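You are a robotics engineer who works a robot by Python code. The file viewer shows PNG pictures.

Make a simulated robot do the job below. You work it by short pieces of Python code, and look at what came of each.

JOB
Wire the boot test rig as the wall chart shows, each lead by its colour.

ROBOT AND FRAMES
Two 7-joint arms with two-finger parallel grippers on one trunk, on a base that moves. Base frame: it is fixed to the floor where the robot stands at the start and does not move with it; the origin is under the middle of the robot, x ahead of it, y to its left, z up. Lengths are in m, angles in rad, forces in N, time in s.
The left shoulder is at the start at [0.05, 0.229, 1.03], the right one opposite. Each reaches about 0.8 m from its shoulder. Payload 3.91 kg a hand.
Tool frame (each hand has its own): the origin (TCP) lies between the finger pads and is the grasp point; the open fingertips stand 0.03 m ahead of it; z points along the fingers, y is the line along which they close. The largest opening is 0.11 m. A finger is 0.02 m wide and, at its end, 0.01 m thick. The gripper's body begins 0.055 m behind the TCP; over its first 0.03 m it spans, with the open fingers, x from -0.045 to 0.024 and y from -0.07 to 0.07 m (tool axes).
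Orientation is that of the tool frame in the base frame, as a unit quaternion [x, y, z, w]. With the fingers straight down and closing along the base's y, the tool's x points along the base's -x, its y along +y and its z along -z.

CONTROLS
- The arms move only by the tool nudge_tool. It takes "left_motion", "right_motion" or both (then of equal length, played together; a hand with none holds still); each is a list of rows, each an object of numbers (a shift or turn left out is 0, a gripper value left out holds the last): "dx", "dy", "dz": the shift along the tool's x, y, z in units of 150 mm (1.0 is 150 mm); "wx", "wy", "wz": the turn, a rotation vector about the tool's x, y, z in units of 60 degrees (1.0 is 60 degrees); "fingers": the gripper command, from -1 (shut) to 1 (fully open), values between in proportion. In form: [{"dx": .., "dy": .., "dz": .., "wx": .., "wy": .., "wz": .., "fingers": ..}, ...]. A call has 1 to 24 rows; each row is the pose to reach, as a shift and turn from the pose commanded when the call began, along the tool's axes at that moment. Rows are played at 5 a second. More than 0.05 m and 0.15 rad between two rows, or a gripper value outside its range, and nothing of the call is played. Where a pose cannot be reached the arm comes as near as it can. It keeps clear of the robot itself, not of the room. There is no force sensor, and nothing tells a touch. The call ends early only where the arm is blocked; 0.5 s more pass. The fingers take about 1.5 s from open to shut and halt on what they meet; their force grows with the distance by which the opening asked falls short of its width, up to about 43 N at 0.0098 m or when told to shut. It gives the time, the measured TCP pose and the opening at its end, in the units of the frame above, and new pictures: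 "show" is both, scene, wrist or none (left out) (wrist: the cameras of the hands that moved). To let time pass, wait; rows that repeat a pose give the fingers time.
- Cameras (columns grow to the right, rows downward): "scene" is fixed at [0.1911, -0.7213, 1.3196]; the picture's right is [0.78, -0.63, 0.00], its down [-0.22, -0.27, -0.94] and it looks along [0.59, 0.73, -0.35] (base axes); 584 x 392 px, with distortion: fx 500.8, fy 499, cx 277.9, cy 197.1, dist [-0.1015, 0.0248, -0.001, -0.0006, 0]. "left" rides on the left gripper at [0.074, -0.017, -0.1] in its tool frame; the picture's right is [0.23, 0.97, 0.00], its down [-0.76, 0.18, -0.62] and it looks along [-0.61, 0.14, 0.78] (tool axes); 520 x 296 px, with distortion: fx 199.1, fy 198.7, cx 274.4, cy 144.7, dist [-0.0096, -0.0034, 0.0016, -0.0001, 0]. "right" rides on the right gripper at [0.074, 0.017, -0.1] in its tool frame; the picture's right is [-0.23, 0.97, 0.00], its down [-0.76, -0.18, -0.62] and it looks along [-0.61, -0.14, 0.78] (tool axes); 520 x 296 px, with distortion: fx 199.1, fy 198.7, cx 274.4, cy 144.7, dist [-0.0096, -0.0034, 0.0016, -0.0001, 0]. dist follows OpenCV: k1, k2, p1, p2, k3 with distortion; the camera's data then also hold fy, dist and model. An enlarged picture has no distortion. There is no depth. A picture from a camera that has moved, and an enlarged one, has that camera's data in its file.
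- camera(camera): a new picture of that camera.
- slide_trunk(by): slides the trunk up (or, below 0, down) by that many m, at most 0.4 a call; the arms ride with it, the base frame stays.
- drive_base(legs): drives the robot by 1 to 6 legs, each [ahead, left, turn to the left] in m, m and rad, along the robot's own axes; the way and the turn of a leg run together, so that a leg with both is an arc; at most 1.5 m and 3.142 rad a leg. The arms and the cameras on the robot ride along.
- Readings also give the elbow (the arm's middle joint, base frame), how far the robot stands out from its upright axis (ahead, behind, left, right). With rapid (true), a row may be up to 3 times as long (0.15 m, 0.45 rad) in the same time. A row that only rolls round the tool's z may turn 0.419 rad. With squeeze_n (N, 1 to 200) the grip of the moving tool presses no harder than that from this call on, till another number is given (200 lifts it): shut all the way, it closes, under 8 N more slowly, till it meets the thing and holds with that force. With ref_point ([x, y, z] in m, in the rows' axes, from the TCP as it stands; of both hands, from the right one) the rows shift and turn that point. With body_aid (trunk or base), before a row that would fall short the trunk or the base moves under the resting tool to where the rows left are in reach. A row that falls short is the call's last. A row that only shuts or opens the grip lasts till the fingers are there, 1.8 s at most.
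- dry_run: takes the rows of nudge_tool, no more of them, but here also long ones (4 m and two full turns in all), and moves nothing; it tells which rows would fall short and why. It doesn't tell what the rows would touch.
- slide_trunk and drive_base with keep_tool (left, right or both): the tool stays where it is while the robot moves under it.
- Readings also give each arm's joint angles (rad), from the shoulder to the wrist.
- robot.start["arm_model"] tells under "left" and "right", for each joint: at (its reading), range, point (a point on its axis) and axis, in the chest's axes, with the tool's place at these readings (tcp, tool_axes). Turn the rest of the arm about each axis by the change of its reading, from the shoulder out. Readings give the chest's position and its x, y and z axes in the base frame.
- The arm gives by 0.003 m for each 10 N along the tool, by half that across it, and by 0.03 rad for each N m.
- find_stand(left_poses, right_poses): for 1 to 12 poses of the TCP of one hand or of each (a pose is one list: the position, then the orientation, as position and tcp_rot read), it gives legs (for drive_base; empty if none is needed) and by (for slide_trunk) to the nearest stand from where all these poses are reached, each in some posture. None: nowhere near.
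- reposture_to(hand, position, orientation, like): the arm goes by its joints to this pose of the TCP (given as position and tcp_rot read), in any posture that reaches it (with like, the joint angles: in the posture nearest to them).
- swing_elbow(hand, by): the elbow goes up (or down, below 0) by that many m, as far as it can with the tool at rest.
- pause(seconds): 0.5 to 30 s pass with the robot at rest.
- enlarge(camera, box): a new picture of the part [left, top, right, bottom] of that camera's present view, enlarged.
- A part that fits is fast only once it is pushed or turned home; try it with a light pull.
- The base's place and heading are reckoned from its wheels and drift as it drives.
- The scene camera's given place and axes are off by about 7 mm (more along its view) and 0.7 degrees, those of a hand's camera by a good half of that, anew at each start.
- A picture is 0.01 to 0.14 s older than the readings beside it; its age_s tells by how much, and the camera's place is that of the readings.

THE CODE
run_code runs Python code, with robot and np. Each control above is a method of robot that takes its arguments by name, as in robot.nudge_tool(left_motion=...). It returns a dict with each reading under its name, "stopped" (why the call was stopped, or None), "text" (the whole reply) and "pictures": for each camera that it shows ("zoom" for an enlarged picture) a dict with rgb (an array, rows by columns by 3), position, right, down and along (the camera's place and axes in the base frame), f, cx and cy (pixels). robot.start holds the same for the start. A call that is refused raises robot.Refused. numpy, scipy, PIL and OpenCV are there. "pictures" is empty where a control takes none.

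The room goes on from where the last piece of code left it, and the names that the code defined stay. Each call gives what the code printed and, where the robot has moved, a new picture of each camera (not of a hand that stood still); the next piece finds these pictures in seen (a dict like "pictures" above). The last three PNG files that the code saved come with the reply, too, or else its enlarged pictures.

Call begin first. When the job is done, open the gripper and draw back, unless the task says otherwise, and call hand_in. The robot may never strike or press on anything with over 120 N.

Request:
begin()

```text
The code runs in /workdir/runs/start0.
clock: 0.0
left_position: [0.3951, 0.1283, 1.0901]
left_tcp_rot: [-0.001, 1.0, 0.0, 0.001]
left_finger_gap: 0.11
left_joint angles: [1.986, 0.564, -1.288, 1.672, -1.131, 2.011, -1.881]
left_elbow: [0.2981, 0.3763, 1.1462]
right_position: [0.354, -0.219, 1.12]
right_tcp_rot: [0.0, 1.0, 0.0, -0.001]
right_finger_gap: 0.1099
right_joint angles: [2.265, 0.848, -1.508, 1.785, -0.949, 2.011, -2.046]
right_elbow: [0.2171, -0.4483, 1.1723]
trunk travel left (down, up): [-0.25, 0.253]
robot x, y, heading: [-0.0039, 0.0005, 0.001]
stands out: [0.441, 0.295, 0.446, 0.512]
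chest position: [-0.0012, 0.0008, 1.0303]
chest axes: [[1.0, 0.0, 0.0], [0.0, 1.0, 0.0], [0.0, 0.0, 1.0]]
at 0 s; pictures: scene, right, left
```

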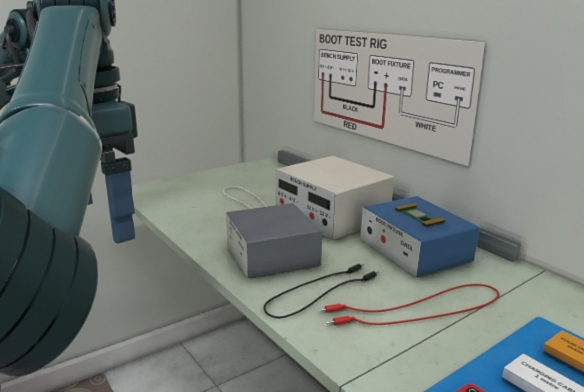

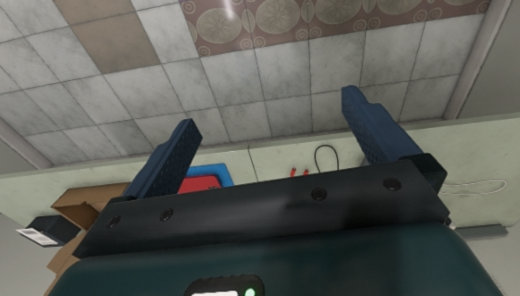

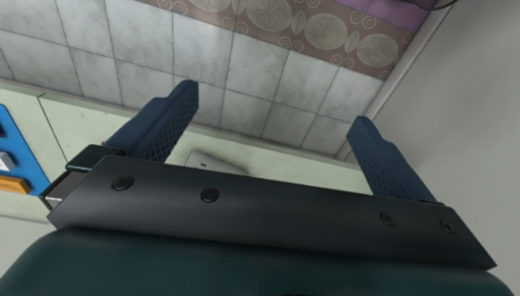

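```python
import numpy as np, cv2
from PIL import Image
print(robot.start.keys())
print(robot.start['arm_model'])
def save(p,name):
    Image.fromarray(p['rgb']).save(name)
for i,b in enumerate([[300,20,500,175],[205,140,405,290],[340,180,500,290]]):
    r=robot.enlarge(camera='scene',box=b)
    p=r['pictures']['zoom']; print({k:v for k,v in p.items() if k!='rgb'},p['rgb'].shape)
    save(p,f'z{i}.png')
```

```text
dict_keys(['stopped', 'text', 'clock', 'left_position', 'left_tcp_rot', 'left_finger_gap', 'left_joint angles', 'left_elbow', 'right_position', 'right_tcp_rot', 'right_finger_gap', 'right_joint angles', 'right_elbow', 'trunk travel left (down, up)', 'robot x, y, heading', 'stands out', 'chest position', 'chest axes', 'pictures', 'arm_model'])
{'left': {'at': [1.98549, 0.56392, -1.28753, 1.67203, -1.1315, 2.00992, -1.88059], 'range': [[-1.15192, 2.96706], [-0.40143, 2.56563], [-2.56563, 2.56563], [0.03491, 2.51327], [-2.86234, 2.86234], [-2.00713, 2.00713], [-3.00197, 3.00197]], 'point': [[0.05, 0.1646, 0.0], [0.05, 0.229, 0.0], [0.1219, 0.2787, 0.0317], [0.2969, 0.3784, 0.1148], [0.3397, 0.3047, 0.1634], [0.3962, 0.129, 0.2503], [0.3962, 0.129, 0.1953]], 'axis': [[0.0, -1.0, 0.0], [-0.4029, 0.0, 0.9152], [-0.7736, -0.5344, -0.3405], [0.5236, -0.2363, -0.8186], [-0.277, 0.8614, -0.4258], [0.9519, 0.3065, 0.0008], [-0.001, 0.0004, 1.0]], 'slides': [False, False, False, False, False, False, False], 'tcp': [0.3964, 0.1289, 0.0603], 'tool_axes': [[-1.0, -0.0017, -0.001], [-0.0017, 1.0, -0.0004], [0.001, -0.0004, -1.0]]}, 'right': {'at': [2.26579, 0.8484, -1.50762, 1.78634, -0.94998, 2.00992, -2.04553], 'range': [[-1.15192, 2.96706], [-0.40143, 2.56563], [-2.56563, 2.56563], [0.03491, 2.51327], [-2.86234, 2.86234], [-2.00713, 2.00713], [-3.00197, 3.00197]], 'point':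 [[0.05, -0.1646, 0.0], [0.05, -0.229, 0.0], [0.0972, -0.2988, 0.0394], [0.2181, -0.4484, 0.1418], [0.27, -0.3829, 0.1931], [0.3544, -0.2187, 0.2799], [0.3544, -0.2187, 0.2249]], 'axis': [[0.0, -1.0, 0.0], [0.6403, 0.0, -0.7681], [0.5078, -0.7503, 0.4233], [-0.6755, -0.0418, 0.7362], [0.4137, 0.805, 0.4252], [-0.8894, 0.4571, 0.0], [0.0001, 0.0, -1.0]], 'slides': [False, False, False, False, False, False, False], 'tcp': [0.3545, -0.2187, 0.0899], 'tool_axes': [[-1.0, 0.0, -0.0001], [0.0, 1.0, 0.0], [0.0001, 0.0, -1.0]]}}
{'position': array([ 0.1911, -0.7213,  1.3196]), 'right': array([ 0.777 , -0.6295,  0.    ]), 'down': array([-0.2204, -0.2721, -0.9367]), 'along': array([ 0.5896,  0.7278, -0.3502]), 'f': 1216.4, 'cx': -13.7, 'cy': 445.4, 'age_s': 0.105} (391, 584, 3)
{'position': array([ 0.1911, -0.7213,  1.3196]), 'right': array([ 0.777 , -0.6295,  0.    ]), 'down': array([-0.2204, -0.2721, -0.9367]), 'along': array([ 0.5896,  0.7278, -0.3502]), 'f': 1289.5, 'cx': 220.8, 'cy': 148.5, 'age_s': 0.105} (391, 584, 3)
{'position': array([ 0.1911, -0.7213,  1.3196]), 'right': array([ 0.777 , -0.6295,  0.    ]), 'down': array([-0.2204, -0.2721, -0.9367]), 'along': array([ 0.5896,  0.7278, -0.3502]), 'f': 1734.4, 'cx': -210.1, 'cy': 60.1, 'age_s': 0.105} (391, 584, 3)
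at 0 s; pictures: z0.png, z1.png, z2.png
```

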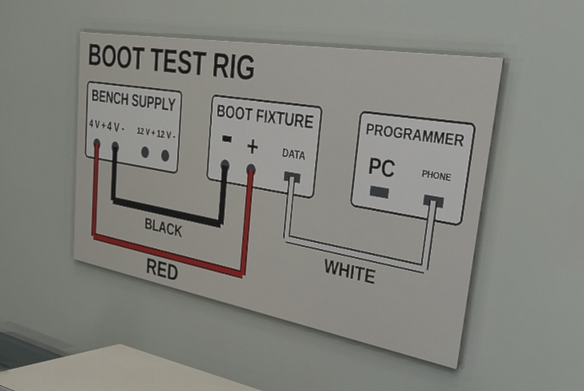

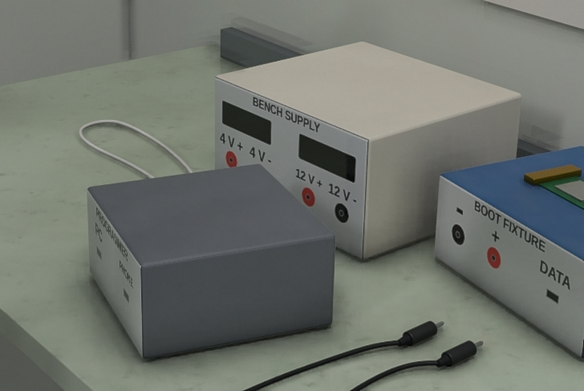

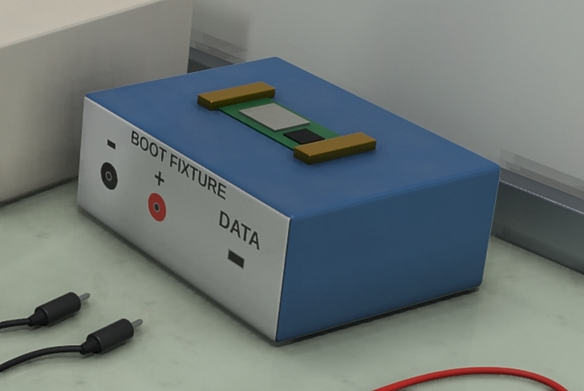

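```python
from scipy.spatial.transform import Rotation as Rot, Slerp
np.set_printoptions(precision=4,suppress=True)
for i,b in enumerate([[310,50,410,117],[250,250,400,350],[200,170,300,237]]):
    r=robot.enlarge(camera='scene',box=b)
    p=r['pictures']['zoom']; print({k:v for k,v in p.items() if k!='rgb'},p['rgb'].shape)
    save(p,f'z{i}.png')
for k,p in robot.start['pictures'].items(): print(k,{k:v for k,v in p.items() if k!='rgb'})
print(r['text'])
```

```text
{'position': array([ 0.1911, -0.7213,  1.3196]), 'right': array([ 0.777 , -0.6295,  0.    ]), 'down': array([-0.2204, -0.2721, -0.9367]), 'along': array([ 0.5896,  0.7278, -0.3502]), 'f': 2829.2, 'cx': -178.1, 'cy': 846.6, 'age_s': 0.105} (391, 584, 3)
{'position': array([ 0.1911, -0.7213,  1.3196]), 'right': array([ 0.777 , -0.6295,  0.    ]), 'down': array([-0.2204, -0.2721, -0.9367]), 'along': array([ 0.5896,  0.7278, -0.3502]), 'f': 1905.1, 'cx': 109.3, 'cy': -202.3, 'age_s': 0.105} (391, 584, 3)
{'position': array([ 0.1911, -0.7213,  1.3196]), 'right': array([ 0.777 , -0.6295,  0.    ]), 'down': array([-0.2204, -0.2721, -0.9367]), 'along': array([ 0.5896,  0.7278, -0.3502]), 'f': 2908.2, 'cx': 454.6, 'cy': 158.2, 'age_s': 0.105} (391, 584, 3)
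scene {'position': array([ 0.1911, -0.7213,  1.3196]), 'right': array([ 0.777 , -0.6295,  0.    ]), 'down': array([-0.2204, -0.2721, -0.9367]), 'along': array([ 0.5896,  0.7278, -0.3502]), 'f': 500.8, 'cx': 277.9, 'cy': 197.1, 'fy': 499.0, 'dist': array([-0.1015,  0.0248, -0.001 , -0.0006,  0.    ]), 'model': 'radial', 'age_s': 0.105}
right {'position': array([ 0.2808, -0.2014,  1.2188]), 'right': array([0.2269, 0.9739, 0.0005]), 'down': array([ 0.7627, -0.178 ,  0.6218]), 'along': array([ 0.6058, -0.1408, -0.7831]), 'f': 199.1, 'cx': 274.4, 'cy': 144.7, 'fy': 198.7, 'dist': array([-0.0096, -0.0034,  0.0016, -0.0001,  0.    ]), 'model': 'radial', 'age_s': 0.093}
left {'position': array([0.3233, 0.111 , 1.1907]), 'right': array([-0.2287,  0.9735, -0.0001]), 'down': array([0.761 , 0.1789, 0.6236]), 'along': array([ 0.607 ,  0.1425, -0.7818]), 'f': 199.1, 'cx': 274.4, 'cy': 144.7, 'fy': 198.7, 'dist': array([-0.0096, -0.0034,  0.0016, -0.0001,  0.    ]), 'model': 'radial', 'age_s': 0.116}
5.81 times; it has an f, cx and cy of its own
at 0 s; pictures: z0.png, z1.png, z2.png
```

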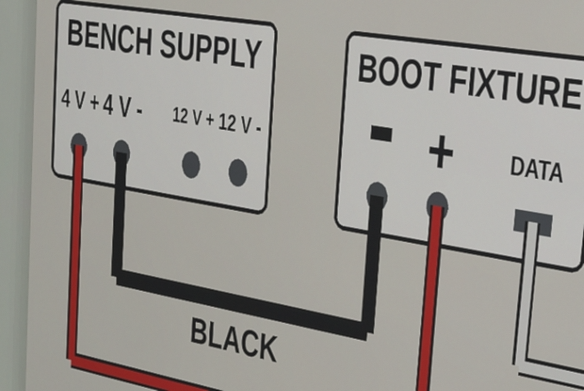

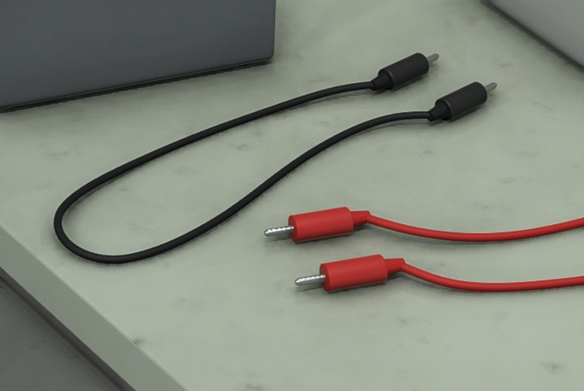

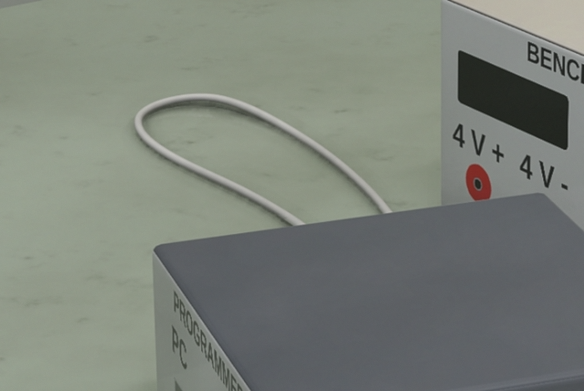

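```python
def Kof(p): return np.array([[p['f'],0,p['cx']],[0,p.get('fy',p['f']),p['cy']],[0,0,1.]])
def Rcam(p):
    R=np.array([p['right'],p['down'],p['along']]).T
    u,_,vt=np.linalg.svd(R); return u@vt
def ray(p,u,v):
    d=p.get('dist',np.zeros(5))
    x=cv2.undistortPoints(np.array([[[u,v]]],float),Kof(p),np.array(d,float))[0,0]
    w=Rcam(p)@np.array([x[0],x[1],1]); return np.array(p['position'],float),w/np.linalg.norm(w)
def onz(p,u,v,z):
    o,w=ray(p,u,v); return o+w*(z-o[2])/w[2]
def onplane(p,u,v,p0,n):
    o,w=ray(p,u,v); return o+w*np.dot(np.array(p0)-o,n)/np.dot(w,n)
def proj(p,X):
    X=np.atleast_2d(np.array(X,float)); c=(X-p['position'])@Rcam(p)
    uv,_=cv2.projectPoints(c,np.zeros(3),np.zeros(3),Kof(p),np.array(p.get('dist',np.zeros(5)),float)); return uv[:,0].squeeze()
def tri(obs):
    A=np.zeros((3,3));b=np.zeros(3);rs=[]
    for p,u,v in obs:
        o,w=ray(p,u,v);M=np.eye(3)-np.outer(w,w);A+=M;b+=M@o;rs.append((o,M))
    X=np.linalg.solve(A,b); return X,np.array([np.linalg.norm(M@(X-o)) for o,M in rs])
S0=robot.start['pictures']
r=robot.enlarge(camera='right',box=[270,130,360,190]); zr=r['pictures']['zoom']; save(zr,'z0.png')
r=robot.enlarge(camera='right',box=[420,150,520,220]); zr2=r['pictures']['zoom']; save(zr2,'z1.png')
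print(tri([(S0['scene'],265,309),(S0['right'],325,145)]))
```

```text
(array([ 0.6166, -0.1496,  0.8422]), array([0.0121, 0.0121]))
at 0 s; pictures: z0.png, z1.png
```

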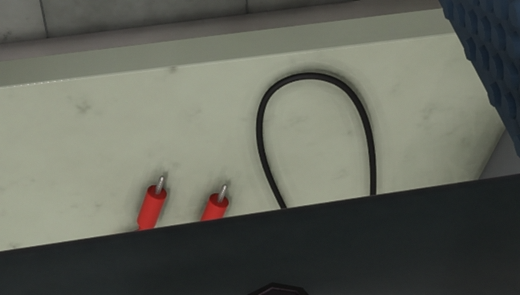

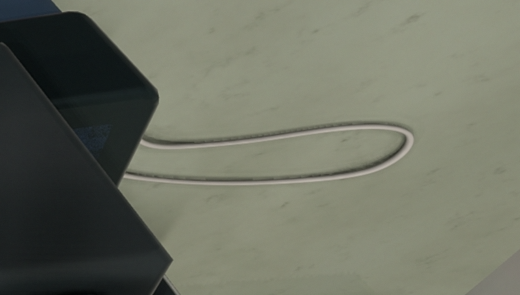

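```python
sc=S0['scene']
def zs(f,cx,cy): return dict(position=sc['position'],right=sc['right'],down=sc['down'],along=sc['along'],f=f,cx=cx,cy=cy)
zA=zs(1905.1,109.3,-202.3)
print(tri([(zA,265,233),(zr,226,182)]))
print(tri([(zA,295,282),(zr,164,173)]))
zB=zs(1289.5,220.8,148.5); zC=zs(1734.4,-210.1,60.1)
for zt in [0.83,0.85]:
  print(zt)
  for n,p,u,v in [('prog FR',zB,143,360),('prog BR',zB,332,327),('prog FL',zB,89,280),('sup FR',zB,363,261),('sup BR',zB,517,205),('fix FL',zC,79,208),('fix FR',zC,277,342),('fix BR',zC,482,286),('blk1',zA,402,72),('blk2',zA,461,103),('red1',zA,320,224),('red2',zA,354,272),('edge',sc,135,212),('edge',sc,330,380)]:
    print(n,onz(p,u,v,zt))
```

```text
(array([ 0.6946, -0.1992,  0.8315]), array([0.0123, 0.0123]))
(array([ 0.6808, -0.2325,  0.83  ]), array([0.0121, 0.0121]))
0.83
prog FR [ 0.6834 -0.0205  0.83  ]
prog BR [ 0.83   -0.0725  0.83  ]
prog FL [0.7269 0.1184 0.83  ]
sup FR [ 0.9348 -0.0019  0.83  ]
sup BR [ 1.1403 -0.0063  0.83  ]
fix FL [ 0.9884 -0.0386  0.83  ]
fix FR [ 0.9434 -0.2274  0.83  ]
fix BR [ 1.0942 -0.2638  0.83  ]
blk1 [ 0.8747 -0.1238  0.83  ]
blk2 [ 0.8739 -0.1654  0.83  ]
red1 [ 0.7388 -0.1989  0.83  ]
red2 [ 0.7236 -0.2352  0.83  ]
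edge [0.6562 0.4438 0.83  ]
edge [ 0.6041 -0.3292  0.83  ]
0.85
prog FR [ 0.6633 -0.0491  0.85  ]
prog BR [ 0.8039 -0.099   0.85  ]
prog FL [0.705  0.0841 0.85  ]
sup FR [ 0.9045 -0.0312  0.85  ]
sup BR [ 1.1015 -0.0355  0.85  ]
fix FL [ 0.9558 -0.0665  0.85  ]
fix FR [ 0.9127 -0.2476  0.85  ]
fix BR [ 1.0573 -0.2825  0.85  ]
blk1 [ 0.8468 -0.1482  0.85  ]
blk2 [ 0.846  -0.1881  0.85  ]
red1 [ 0.7165 -0.2202  0.85  ]
red2 [ 0.7019 -0.2551  0.85  ]
edge [0.6372 0.3962 0.85  ]
edge [ 0.5872 -0.3452  0.85  ]
at 0 s; pictures: none, as the robot has not moved
```

```python
ST={k:v for k,v in robot.start.items()}
def upd(r):
    for k,v in r.items():
        if k not in('pictures','text'): ST[k]=v
    return r
def pose(h): return np.array(ST[h+'_position'],float),Rot.from_quat(ST[h+'_tcp_rot'])
def Rt(yaw=0,tilt=0,roll=0,flip=False):
    # fingers down, tool -x toward heading yaw; tilt>0: fingers lean toward the heading; degrees
    R=Rot.from_euler('z',yaw,degrees=True)*Rot.from_euler('x',roll,degrees=True)*Rot.from_euler('y',-tilt,degrees=True)*Rot.from_quat([0,1,0,0])
    return R*Rot.from_euler('z',180,degrees=True) if flip else R
def mkrows(p0,R0,ps,Rs,fingers=None):
    rows=[]
    for p,R in zip(ps,Rs):
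        d=R0.inv().apply(p-p0)/0.15; w=(R0.inv()*R).as_rotvec()/(np.pi/3)
        row=dict(dx=float(d[0]),dy=float(d[1]),dz=float(d[2]),wx=float(w[0]),wy=float(w[1]),wz=float(w[2]))
        if fingers is not None: row['fingers']=float(fingers)
        rows.append(row)
    return rows
def interp(p0,R0,p1,R1,v,w):
    rv=(R0.inv()*R1).as_rotvec()
    n=max(1,int(np.ceil(max(np.linalg.norm(p1-p0)/v,np.linalg.norm(rv)/w))))
    ts=np.arange(1,n+1)/n
    return [p0+t*(p1-p0) for t in ts],[R0*Rot.from_rotvec(t*rv) for t in ts]
def goto(h,p1=None,R1=None,fingers=None,v=0.03,w=0.12,show='none',quiet=False,**kw):
    p0,R0=pose(h)
    p1=p0 if p1 is None else np.array(p1,float); R1=R0 if R1 is None else R1
    ps,Rs=interp(p0,R0,p1,R1,v,w)
    while ps:
        p0,R0=pose(h)
        a,b=ps[:24],Rs[:24]; ps,Rs=ps[24:],Rs[24:]
        r=upd(robot.nudge_tool(**{h+'_motion':mkrows(p0,R0,a,b,fingers)},show=show,**kw))
        if r['stopped']: print('STOPPED',r['stopped']); print(r['text']); break
    p,R=pose(h)
    if not quiet: print(h,p,'err mm',(p-p1)*1e3,'deg %.2f'%np.degrees((R.inv()*R1).magnitude()),'gap',ST[h+'_finger_gap'],'q',np.round(ST[h+'_joint angles'],2))
    return r
def dry(h,wps):
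    p0,R0=pose(h)
    r=robot.dry_run(**{h+'_motion':mkrows(p0,R0,[np.array(w[0],float) for w in wps],[w[1] for w in wps])})
    print(r['text']); return r
print(Rt(0,30).as_matrix())
dry('left',[([0.55,0.2,1.15],Rt(0,20))])
dry('right',[([0.55,-0.2,1.15],Rt(0,20))])
```

```text
[[-0.866  0.     0.5  ]
 [ 0.     1.     0.   ]
 [-0.5    0.    -0.866]]
every row is in reach
every row is in reach
at 0 s; pictures: scene
```

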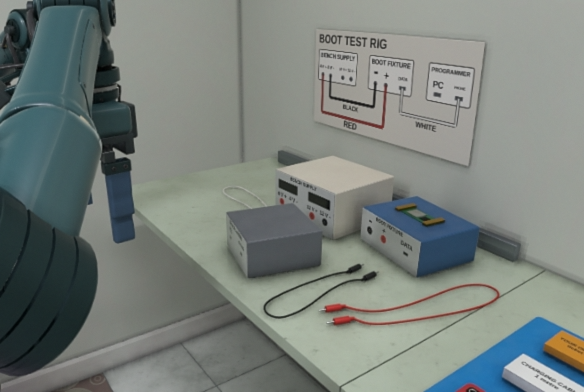

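```python
r=goto('left',[0.6,0.2,1.10],Rt(0,20))
r=goto('right',[0.6,-0.2,1.10],Rt(0,20))
print(r['text'])
```

```text
left [0.6015 0.2005 1.0999] err mm [ 1.5  0.5 -0.1] deg 0.47 gap 0.11 q [ 2.07  0.46 -1.62  1.05 -1.46  1.66 -2.56]
right [ 0.6012 -0.2002  1.101 ] err mm [ 1.2 -0.2  1. ] deg 0.23 gap 0.1099 q [ 2.14  0.45 -1.77  1.05 -1.35  1.59 -2.56]
clock: 4.4
left_position: [0.6016, 0.1986, 1.0999]
left_tcp_rot: [0.001, 0.985, 0.0, 0.171]
left_finger_gap: 0.11
left_joint angles: [2.084, 0.461, -1.649, 1.051, -1.44, 1.644, -2.555]
left_elbow: [0.2993, 0.3484, 1.1715]
right_position: [0.6012, -0.2002, 1.101]
right_tcp_rot: [0.0, 0.985, -0.002, 0.174]
right_finger_gap: 0.1099
right_joint angles: [2.143, 0.454, -1.768, 1.052, -1.349, 1.588, -2.564]
right_elbow: [0.2944, -0.3454, 1.1849]
right joints allow a turn about the tool's z of: [5.76, -0.349]
trunk travel left (down, up): [-0.25, 0.253]
robot x, y, heading: [-0.0039, 0.0005, 0.001]
stands out: [0.623, 0.295, 0.413, 0.415]
chest position: [0.0006, 0.0008, 1.0292]
chest axes: [[1.0, 0.0, 0.0002], [0.0, 1.0, 0.0], [-0.0002, 0.0, 1.0]]
at 4 s; pictures: scene, right, left
```

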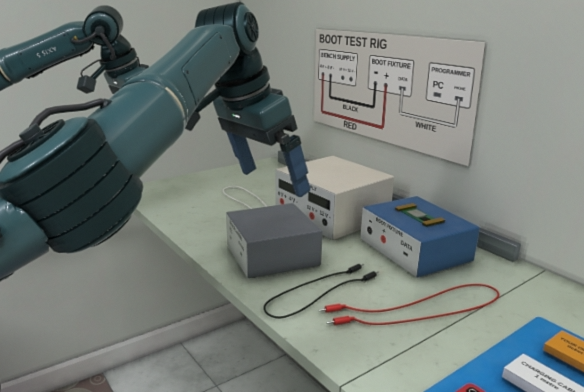

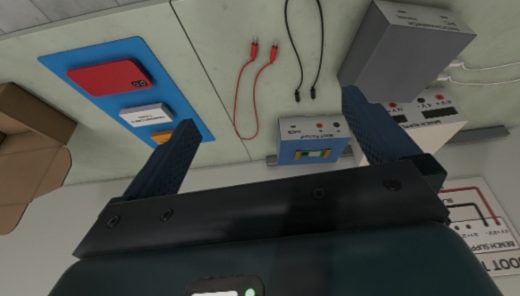

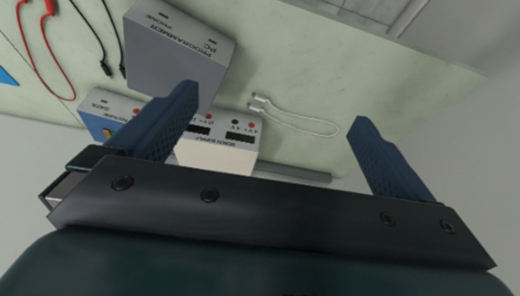

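```python
r=goto('left',[0.42,0.22,1.08],Rt(0,15))
r=goto('right',[0.42,-0.22,1.08],Rt(0,15))
r=upd(robot.drive_base(legs=[[0.24,0,0]]))
print(r['text'])
```

```text
left [0.4207 0.2213 1.0776] err mm [ 0.7  1.3 -2.4] deg 0.53 gap 0.11 q [ 2.2   0.89 -1.58  1.86 -1.27  1.77 -2.14]
right [ 0.4202 -0.2186  1.0798] err mm [ 0.2  1.4 -0.2] deg 0.33 gap 0.1099 q [ 2.33  0.88 -1.73  1.87 -1.21  1.69 -2.16]
clock: 10.0
left_position: [0.6535, 0.2213, 1.0797]
left_tcp_rot: [-0.001, 0.991, 0.002, 0.134]
left_finger_gap: 0.11
left_joint angles: [2.203, 0.894, -1.578, 1.864, -1.269, 1.766, -2.143]
left_elbow: [0.4512, 0.4599, 1.1511]
right_position: [0.6544, -0.2199, 1.0785]
right_tcp_rot: [0.001, 0.991, 0.001, 0.132]
right_finger_gap: 0.1099
right_joint angles: [2.323, 0.88, -1.731, 1.862, -1.21, 1.691, -2.159]
right_elbow: [0.4433, -0.4544, 1.1705]
trunk travel left (down, up): [-0.25, 0.253]
robot x, y, heading: [0.2336, -0.0005, -0.002]
stands out: [0.449, 0.295, 0.52, 0.52]
chest position: [0.2321, -0.0022, 1.0303]
chest axes: [[1.0, 0.0023, -0.0003], [-0.0023, 1.0, 0.0], [0.0003, 0.0, 1.0]]
at 10 s; pictures: scene, right, left
```

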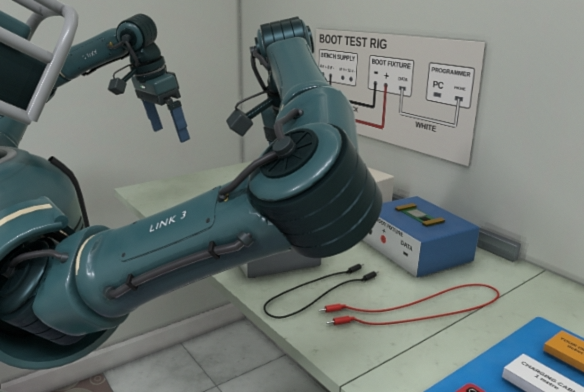

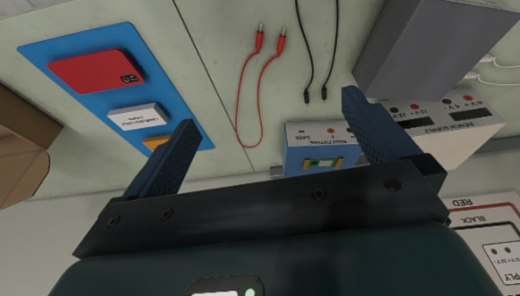

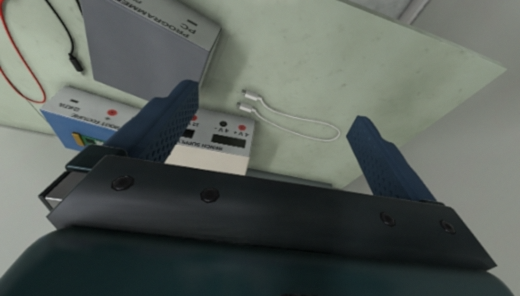

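```python
def hi(cam,box,s=3):
    # mosaic of enlarged tiles -> one pinhole picture, scale s
    W,H=(584,392) if cam=='scene' else (520,296)
    tw,th=W/s,H/s
    l,t,rr,b=box
    nx=max(1,int(np.ceil((rr-l-4)/(tw-4)))); ny=max(1,int(np.ceil((b-t-4)/(th-4))))
    xs=np.linspace(l,max(l,rr-tw),nx); ys=np.linspace(t,max(t,b-th),ny)
    tiles=[]
    for y in ys:
        for x in xs:
            x=min(x,W-tw); y=min(y,H-th)
            tiles.append(robot.enlarge(camera=cam,box=[int(round(x)),int(round(y)),int(round(x+tw)),int(round(y+th))])['pictures']['zoom'])
    f=float(np.mean([q['f'] for q in tiles]))
    x0=min(-q['cx']/q['f'] for q in tiles); x1=max((q['rgb'].shape[1]-1-q['cx'])/q['f'] for q in tiles)
    y0=min(-q['cy']/q['f'] for q in tiles); y1=max((q['rgb'].shape[0]-1-q['cy'])/q['f'] for q in tiles)
    w,h=int((x1-x0)*f)+1,int((y1-y0)*f)+1
    out={k:tiles[0][k] for k in('position','right','down','along')}; out.update(f=f,cx=-x0*f,cy=-y0*f,cam=cam)
    acc=np.zeros((h,w,3),np.float32);ws=np.zeros((h,w),np.float32)
    for q in tiles:
        k=f/q['f']; M=np.array([[k,0,out['cx']-k*q['cx']],[0,k,out['cy']-k*q['cy']]])
        m=np.zeros(q['rgb'].shape[:2],np.float32); m[1:-1,1:-1]=1; m=cv2.distanceTransform(m.astype(np.uint8),cv2.DIST_L1,3)+1e-3
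        mm=cv2.warpAffine(m,M,(w,h)); acc+=cv2.warpAffine(q['rgb'].astype(np.float32),M,(w,h),flags=cv2.INTER_CUBIC,borderMode=cv2.BORDER_REPLICATE)*mm[...,None]; ws+=mm
    out['rgb']=np.clip(acc/np.maximum(ws,1e-6)[...,None],0,255).astype(np.uint8)
    if cam!='scene': out['tp'],out['tR']=pose(cam)
    return out
def rot180(p):
    q=dict(p); h,w=p['rgb'].shape[:2]
    q['rgb']=np.ascontiguousarray(p['rgb'][::-1,::-1]); q['right']=-np.array(p['right']); q['down']=-np.array(p['down']); q['cx']=w-1-p['cx']; q['cy']=h-1-p['cy']; q['rot']=not p.get('rot',False)
    return q
import time
t=time.time()
V={}
V['L0']=rot180(hi('left',[20,0,400,170],3)); V['R0']=rot180(hi('right',[150,0,520,190],3))
print(time.time()-t)
save(V['L0'],'a.png'); save(V['R0'],'b.png'); print(V['L0']['rgb'].shape)
```

```text
8.55818486213684
(514, 1147, 3)
at 10 s; pictures: a.png, b.png
```

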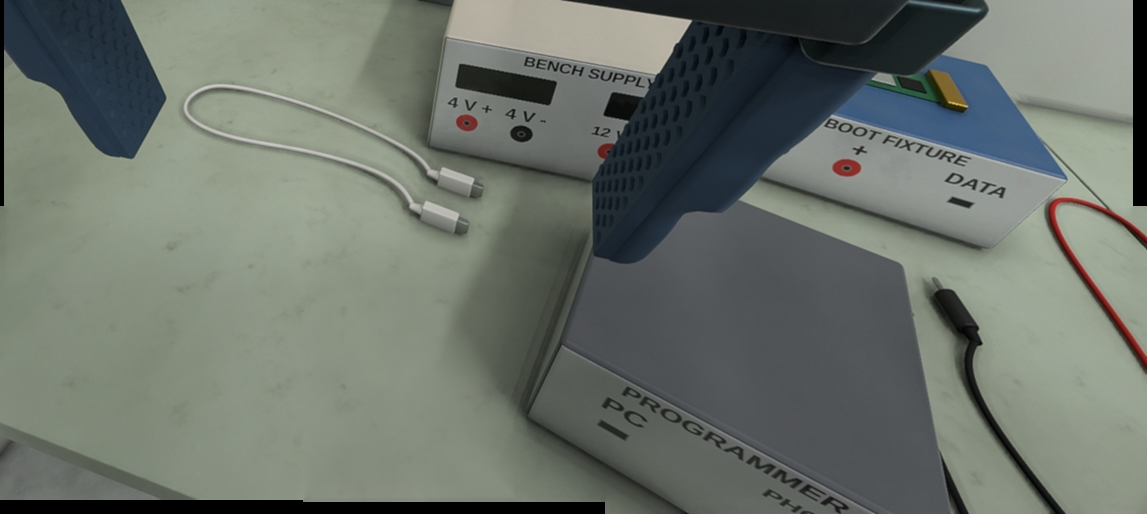

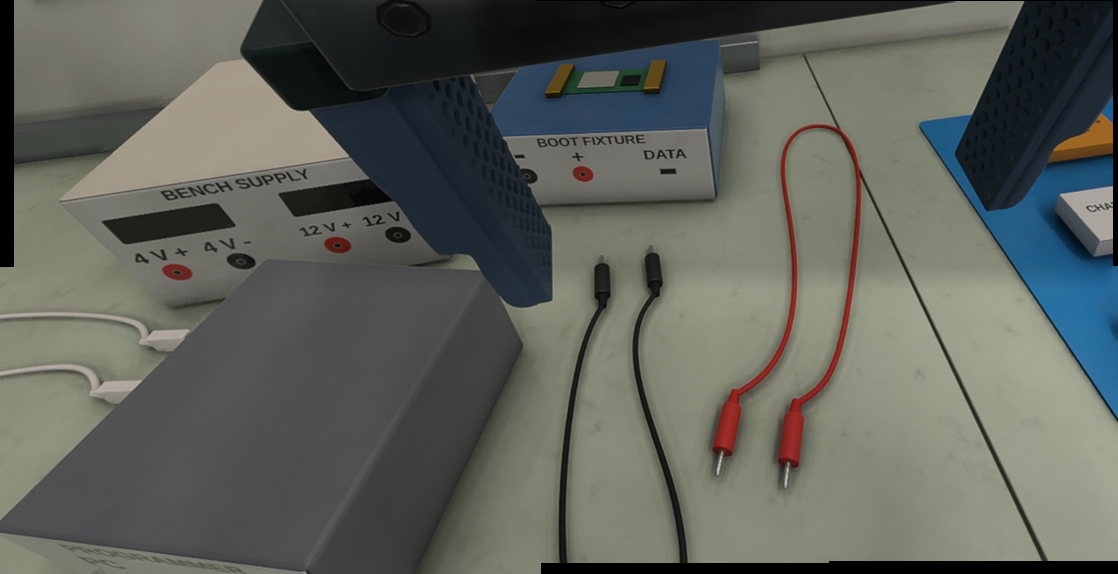

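```python
for uv in [(340,155),(380,95),(440,8)]: print('wall foot',onz(S0['left'],*uv,0))
print('table left corner',onz(seen['left'],505,70,0.83),onz(seen['left'],310,0,0.83),onz(seen['left'],345,188,0.83))
r=upd(robot.slide_trunk(by=0.1))
for h in ['right','left']:
    q=np.array(ST[h+'_joint angles']); like=q.copy(); like[4]+=np.pi; like[5]*=-1; like[6]+=np.pi
    p,R=pose(h)
    try:
        r=upd(robot.reposture_to(hand=h,position=[0.62,p[1]*1.15,1.15],orientation=list(Rt(0,20).as_quat()),like=list(like)))
        print(r['text'])
    except robot.Refused as e: print(h,e)
```

```text
wall foot [1.2303 0.8621 0.    ]
wall foot [0.6955 0.8925 0.    ]
wall foot [0.2041 0.9327 0.    ]
table left corner [0.6606 0.6174 0.83  ] [0.6483 0.257  0.83  ] [1.1785 0.5972 0.83  ]
clock: 16.8
left_position: [0.6545, 0.2226, 1.1781]
left_tcp_rot: [-0.001, 0.991, 0.001, 0.134]
left_finger_gap: 0.11
left_joint angles: [2.203, 0.894, -1.578, 1.864, -1.269, 1.766, -2.143]
left_elbow: [0.4504, 0.4615, 1.2562]
right_position: [0.6204, -0.2493, 1.1506]
right_tcp_rot: [-0.001, 0.985, 0.0, 0.172]
right_finger_gap: 0.1099
right_joint angles: [2.304, 1.087, -1.689, 2.103, 1.84, -1.674, 1.018]
right_elbow: [0.4074, -0.4929, 1.2373]
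trunk travel left (down, up): [-0.35, 0.153]
robot x, y, heading: [0.2335, 0.0002, 0.002]
stands out: [0.449, 0.295, 0.52, 0.557]
chest position: [0.2331, 0.0004, 1.1299]
chest axes: [[1.0, 0.0023, -0.0001], [-0.0023, 1.0, 0.0], [0.0001, 0.0, 1.0]]
clock: 23.0
left_position: [0.6196, 0.2567, 1.15]
left_tcp_rot: [0.003, 0.985, -0.002, 0.173]
left_finger_gap: 0.11
left_joint angles: [2.126, 1.105, -1.484, 2.103, 1.792, -1.751, 1.016]
left_elbow: [0.418, 0.5012, 1.2138]
right_position: [0.6203, -0.2498, 1.1505]
right_tcp_rot: [-0.002, 0.985, 0.0, 0.172]
right_finger_gap: 0.1099
right_joint angles: [2.286, 1.091, -1.67, 2.105, 1.834, -1.679, 1.018]
right_elbow: [0.4062, -0.4939, 1.2352]
trunk travel left (down, up): [-0.35, 0.153]
robot x, y, heading: [0.2335, 0.0002, 0.002]
stands out: [0.409, 0.295, 0.56, 0.557]
chest position: [0.233, 0.0004, 1.1304]
chest axes: [[1.0, 0.0023, 0.0], [-0.0023, 1.0, -0.0001], [0.0, 0.0001, 1.0]]
at 23 s; pictures: scene, right, left
```

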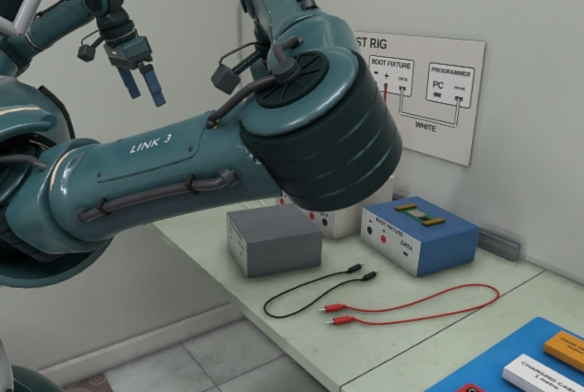

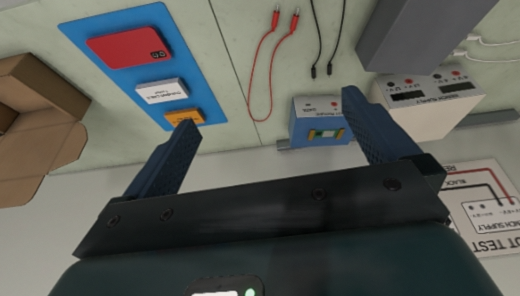

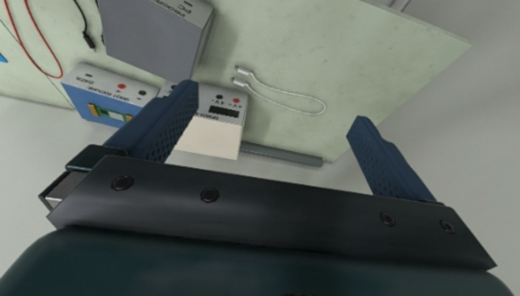

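```python
for n,p,y,t in [('R1',[0.78,-0.16,1.02],0,15),('R2',[0.72,-0.05,1.03],20,15),('R3',[0.80,-0.05,1.03],-35,15),('R4',[0.80,-0.28,1.02],55,20),('R5',[0.80,-0.22,1.02],110,10),('R6',[0.78,-0.24,1.0],155,10)]:
    r=goto('right',p,Rt(y,t))
    if r['stopped']: break
    V[n]=rot180(hi('right',[100,0,440,195],3))
def sheet(names,fn,w=760,cols=2):
    ims=[cv2.resize(V[n]['rgb'],(w,int(w*0.575)),interpolation=cv2.INTER_AREA) for n in names]
    while len(ims)%cols: ims.append(ims[0]*0)
    Image.fromarray(np.vstack([np.hstack(ims[i:i+cols]) for i in range(0,len(ims),cols)])).save(fn)
sheet([n for n in ['R1','R2','R3','R4','R5','R6'] if n in V],'a.png')
```

```text
right [ 0.7801 -0.1596  1.0179] err mm [ 0.1  0.4 -2.1] deg 0.55 gap 0.1099 q [ 1.9   0.61 -1.8   1.58  1.62 -1.37  0.97]
right [ 0.7228 -0.0508  1.0323] err mm [ 2.8 -0.8  2.3] deg 0.37 gap 0.1099 q [ 1.92  0.44 -1.74  1.7   1.68 -1.35  0.9 ]
right [ 0.7972 -0.0502  1.0301] err mm [-2.8 -0.2  0.1] deg 0.24 gap 0.1099 q [ 1.92  0.17 -1.85  1.22  1.71 -1.51  1.61]
right [ 0.8014 -0.2815  1.0201] err mm [ 1.4 -1.5  0.1] deg 0.23 gap 0.1099 q [ 1.77  0.89 -1.66  1.38  1.84 -1.34 -0.48]
right [ 0.7984 -0.2189  1.0202] err mm [-1.6  1.1  0.2] deg 0.37 gap 0.1099 q [ 1.78  0.61 -1.68  1.16  1.89 -1.61 -1.36]
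right [ 0.7799 -0.2388  0.9998] err mm [-0.1  1.2 -0.2] deg 0.41 gap 0.1099 q [ 1.72  0.63 -1.66  1.18  1.84 -1.71 -2.13]
at 36 s; pictures: scene, right, a.png
```

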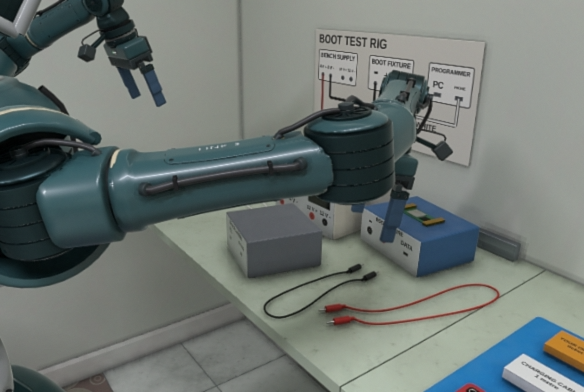

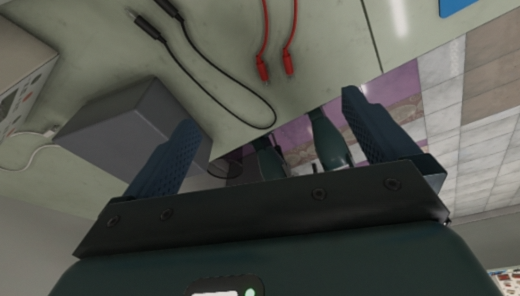

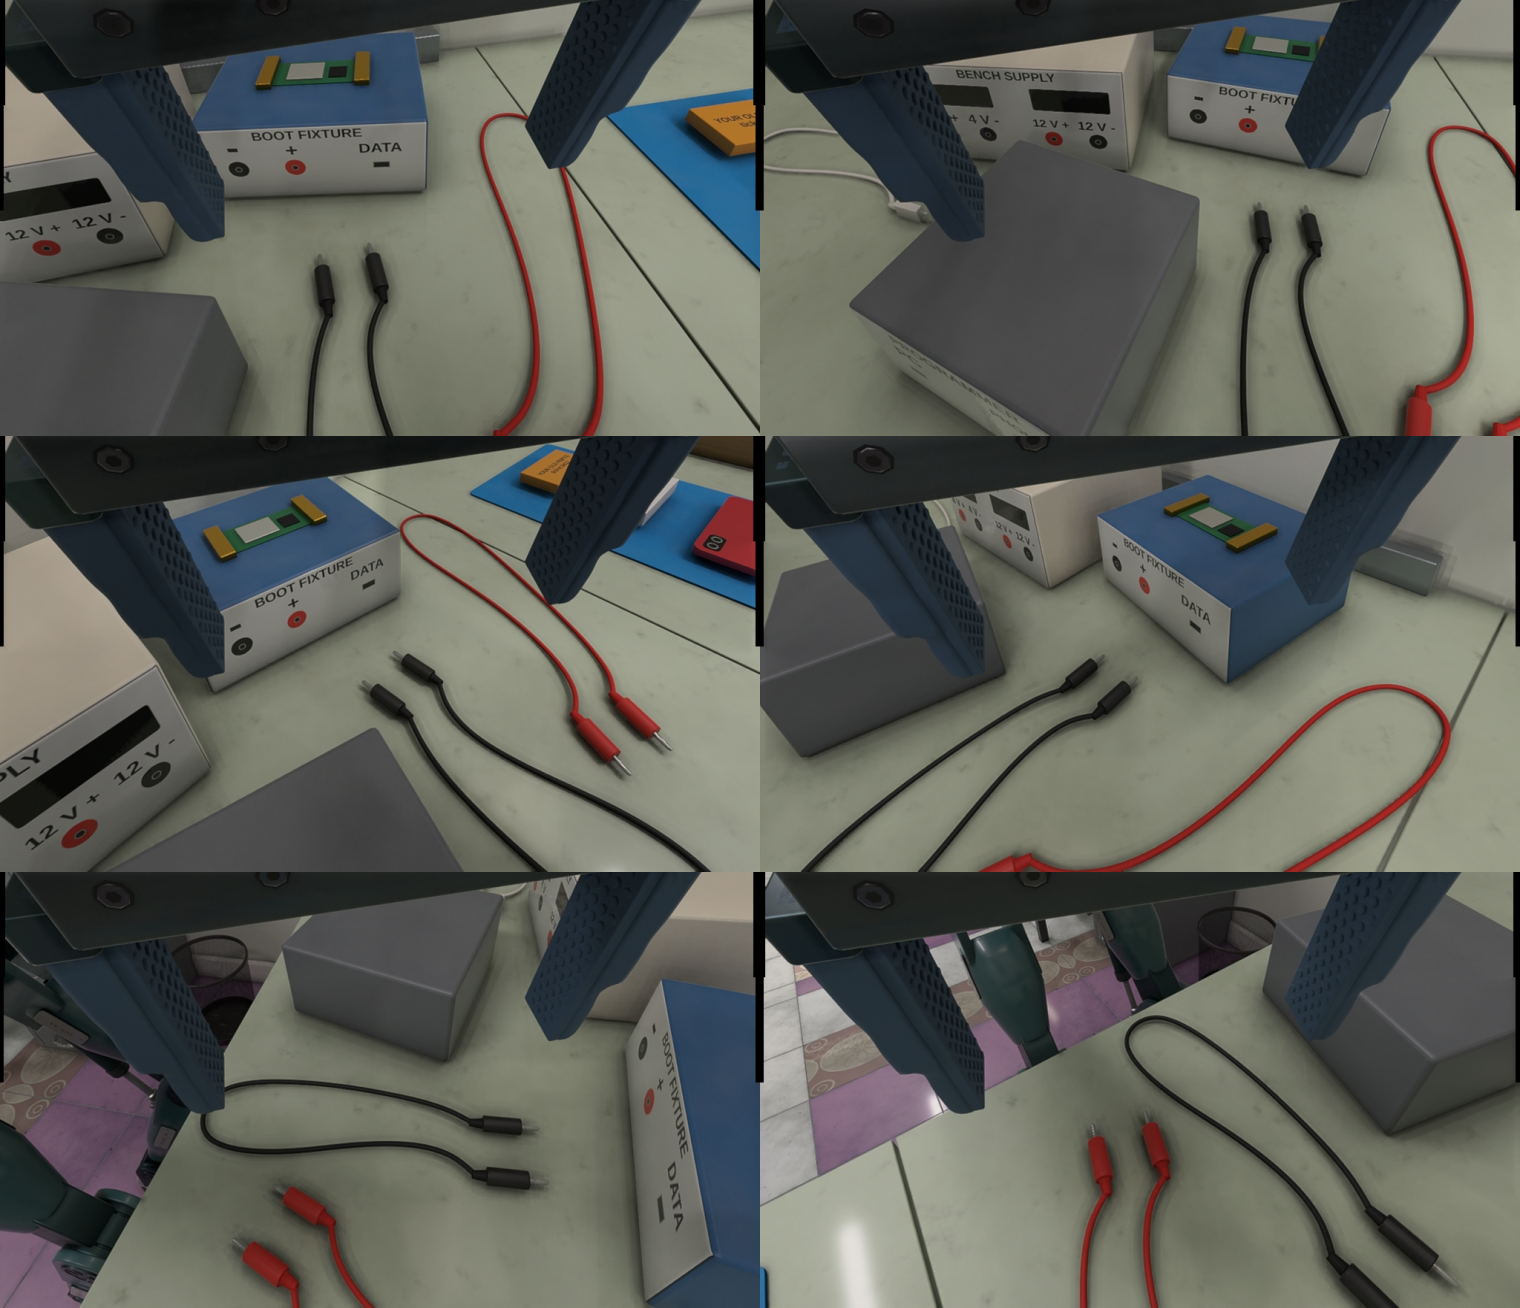

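```python
r=goto('right',[0.72,-0.33,1.08],Rt(30,15))
for n,p,y,t in [('L1',[0.62,0.08,1.02],-15,15),('L2',[0.80,0.15,1.03],0,15),('L3',[0.82,0.28,1.02],-55,20),('L4',[0.85,0.22,1.03],-100,10),('L5',[0.76,0.02,1.04],-30,20),('L6',[0.68,0.05,1.03],30,15)]:
    r=goto('left',p,Rt(y,t))
    if r['stopped']: break
    V[n]=rot180(hi('left',[100,0,440,195],3))
sheet([n for n in ['L1','L2','L3','L4','L5','L6'] if n in V],'a.png')
```

```text
right [ 0.7199 -0.3298  1.0808] err mm [-0.1  0.2  0.8] deg 0.33 gap 0.1099 q [ 2.01  1.12 -1.71  1.7   1.77 -1.54  0.07]
left [0.6165 0.0812 1.0172] err mm [-3.5  1.2 -2.8] deg 0.55 gap 0.11 q [ 1.89  0.61 -1.65  2.15  1.59 -1.44  1.29]
left [0.8015 0.1503 1.0314] err mm [1.5 0.3 1.4] deg 0.53 gap 0.11 q [ 1.81  0.54 -1.67  1.44  1.58 -1.46  0.89]
left [0.8199 0.279  1.0191] err mm [-0.1 -1.  -0.9] deg 0.66 gap 0.11 q [ 1.68  0.83 -1.54  1.28  1.79 -1.38 -0.52]
left [0.8505 0.2189 1.0286] err mm [ 0.5 -1.1 -1.4] deg 0.66 gap 0.11 q [ 1.7   0.41 -1.53  0.78  1.75 -1.69 -1.36]
left [0.76   0.0198 1.0423] err mm [ 0.  -0.2  2.3] deg 0.27 gap 0.11 q [ 1.84  0.36 -1.66  1.54  1.61 -1.31  0.68]
left [0.6803 0.0528 1.0302] err mm [0.3 2.8 0.2] deg 0.37 gap 0.11 q [ 1.96  0.35 -1.74  1.78  1.67 -1.55  1.91]
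at 54 s; pictures: scene, right, left, a.png
```

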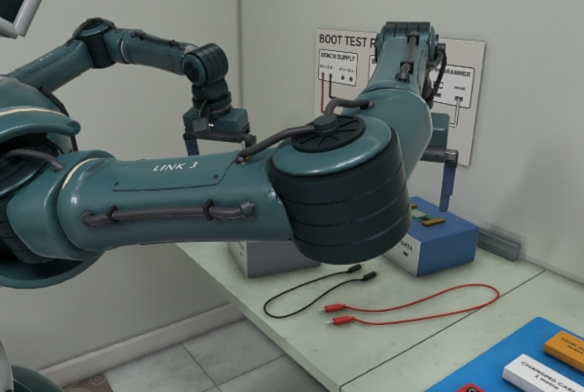

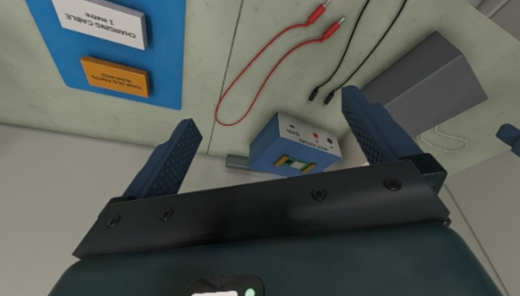

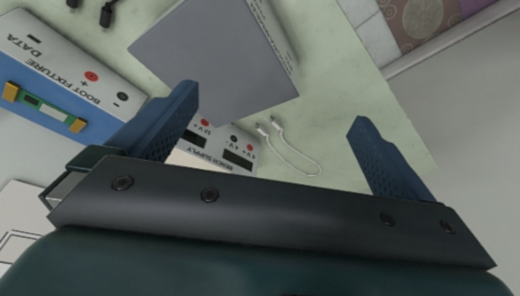

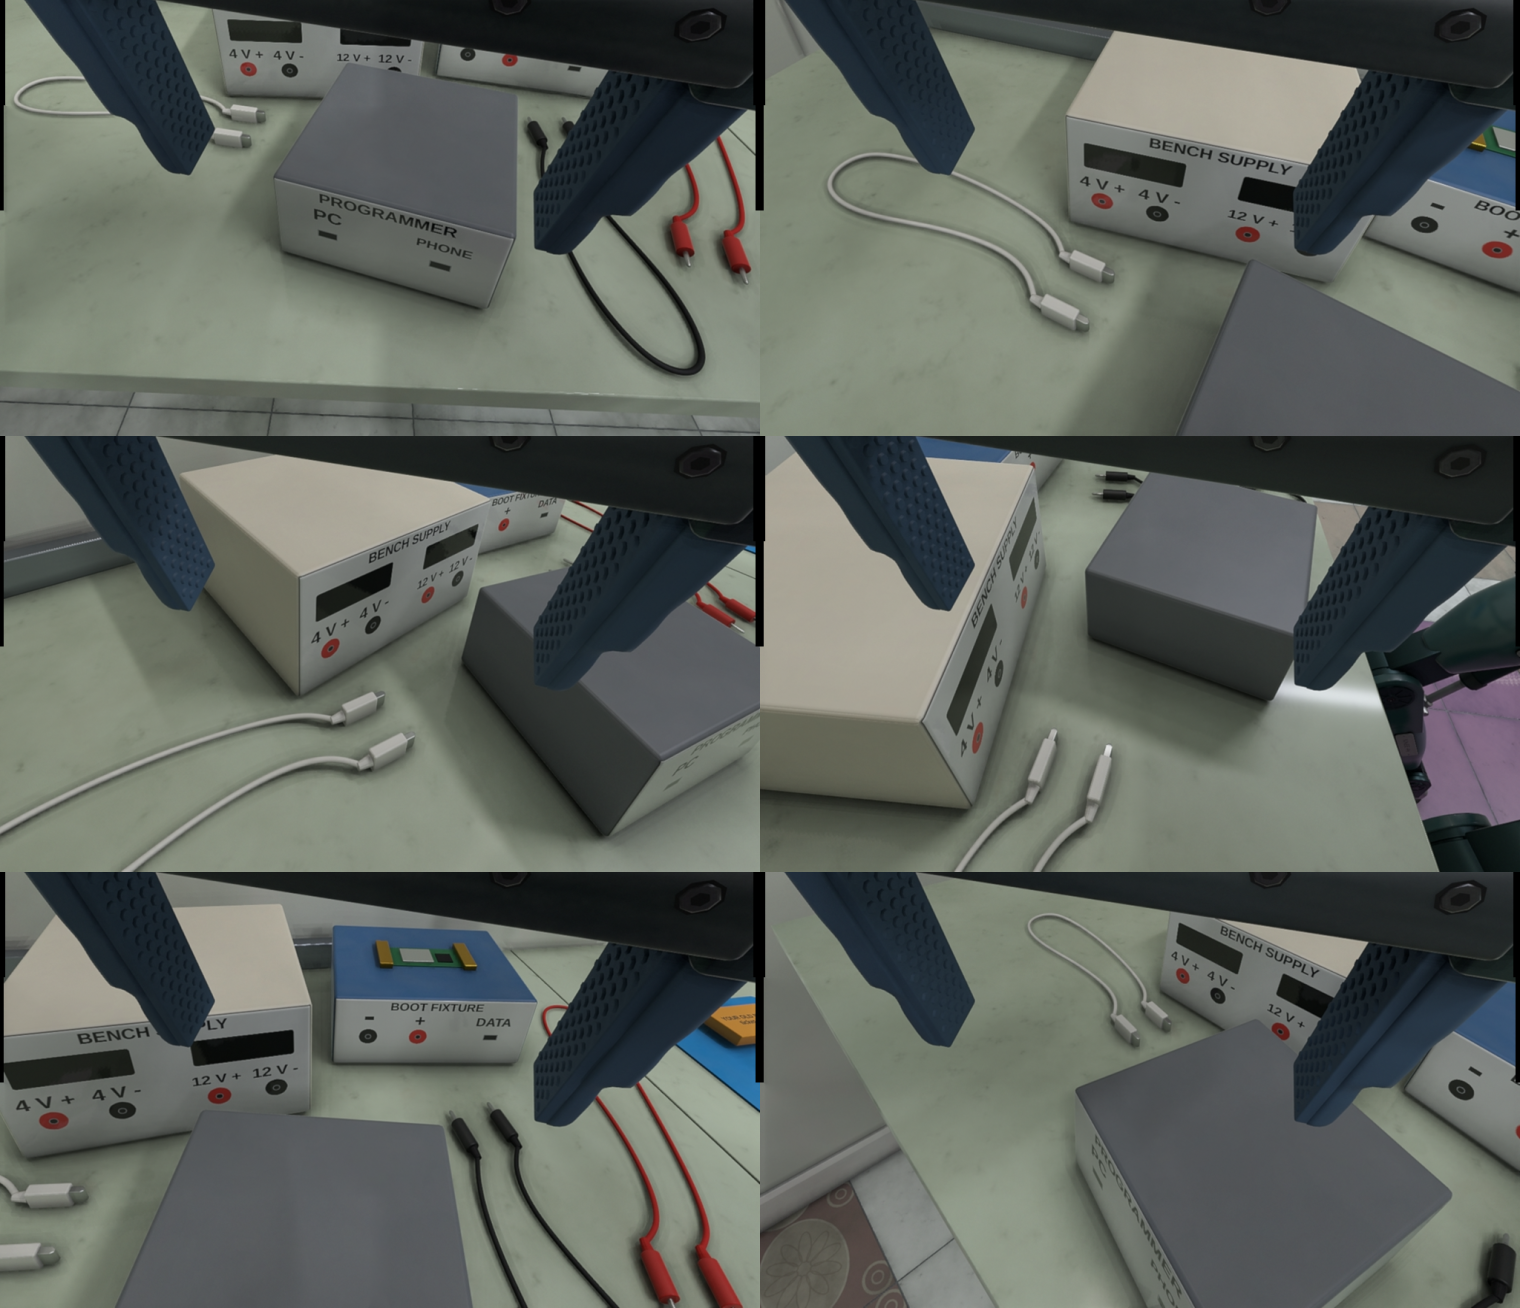

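```python
def s2p(n,x,y):
    h,w=V[n]['rgb'].shape[:2]; i=int(n[1])-1
    return (V[n],(x-760*(i%2)+.5)*w/760-.5,(y-436*(i//2)+.5)*h/436-.5)
man={'s4p':[('L1',248,69),('L2',1102,201),('L3',330,648),('L5',53,1120),('L6',1183,976),('R4',963,514)],
's4m':[('L1',289,70),('L2',1157,213),('L3',373,625),('L5',122,1110),('L6',1217,996),('R2',988,134)],
's12p':[('L2',1247,234),('L3',428,595),('L5',219,1095),('R1',46,247),('R2',1053,138),('R3',79,833)],
's12m':[('L3',457,579),('L5',276,1086),('R1',109,236),('R2',1096,142),('R3',155,774)],
'fm':[('L1',467,54),('L2',1424,225),('L5',368,1036),('R1',238,169),('R2',1198,116),('R3',241,646),('R4',1117,563)],
'fp':[('L1',509,60),('L2',1496,250),('L5',417,1036),('R1',295,167),('R2',1248,125),('R3',296,619),('R4',1144,585),('R5',649,1101)],
'data':[('L1',574,68),('L5',489,1037),('R1',381,164),('R3',368,583),('R4',1195,628),('R5',661,1209)],
'pc':[('L1',327,235),('L3',673,784),('L6',1098,1180),('R2',918,373)],
}
LM={}
for k,o in man.items():
    X,res=tri([s2p(*a) for a in o]); LM[k]=X; print(k,X,res*1e3)
```

```text
s4p [0.9438 0.1927 0.83  ] [3.9051 2.3604 5.4955 6.4998 0.9021 7.4597]
s4m [0.9392 0.145  0.8327] [4.6505 0.8602 2.5279 5.8233 1.2313 8.263 ]
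s12p [0.9388 0.0711 0.8309] [0.4549 2.3391 7.2469 1.7637 4.0207 2.3513]
s12m [0.9376 0.0251 0.8305] [2.4209 6.0787 1.0125 2.7069 2.8253]
fm [ 0.9866 -0.0728  0.8301] [7.0671 2.5238 4.6036 0.8349 4.5187 4.8223 0.9892]
fp [ 0.9726 -0.1216  0.8328] [5.9364 1.8135 4.6564 2.7284 5.348  5.5373 1.9892 5.2816]
data [ 0.9542 -0.1945  0.8339] [5.0129 3.1991 4.0702 6.8456 2.8742 5.2422]
pc [0.7166 0.0931 0.8339] [4.7716 1.9668 3.4852 4.1265]
at 54 s; pictures: none, as the robot has not moved
```

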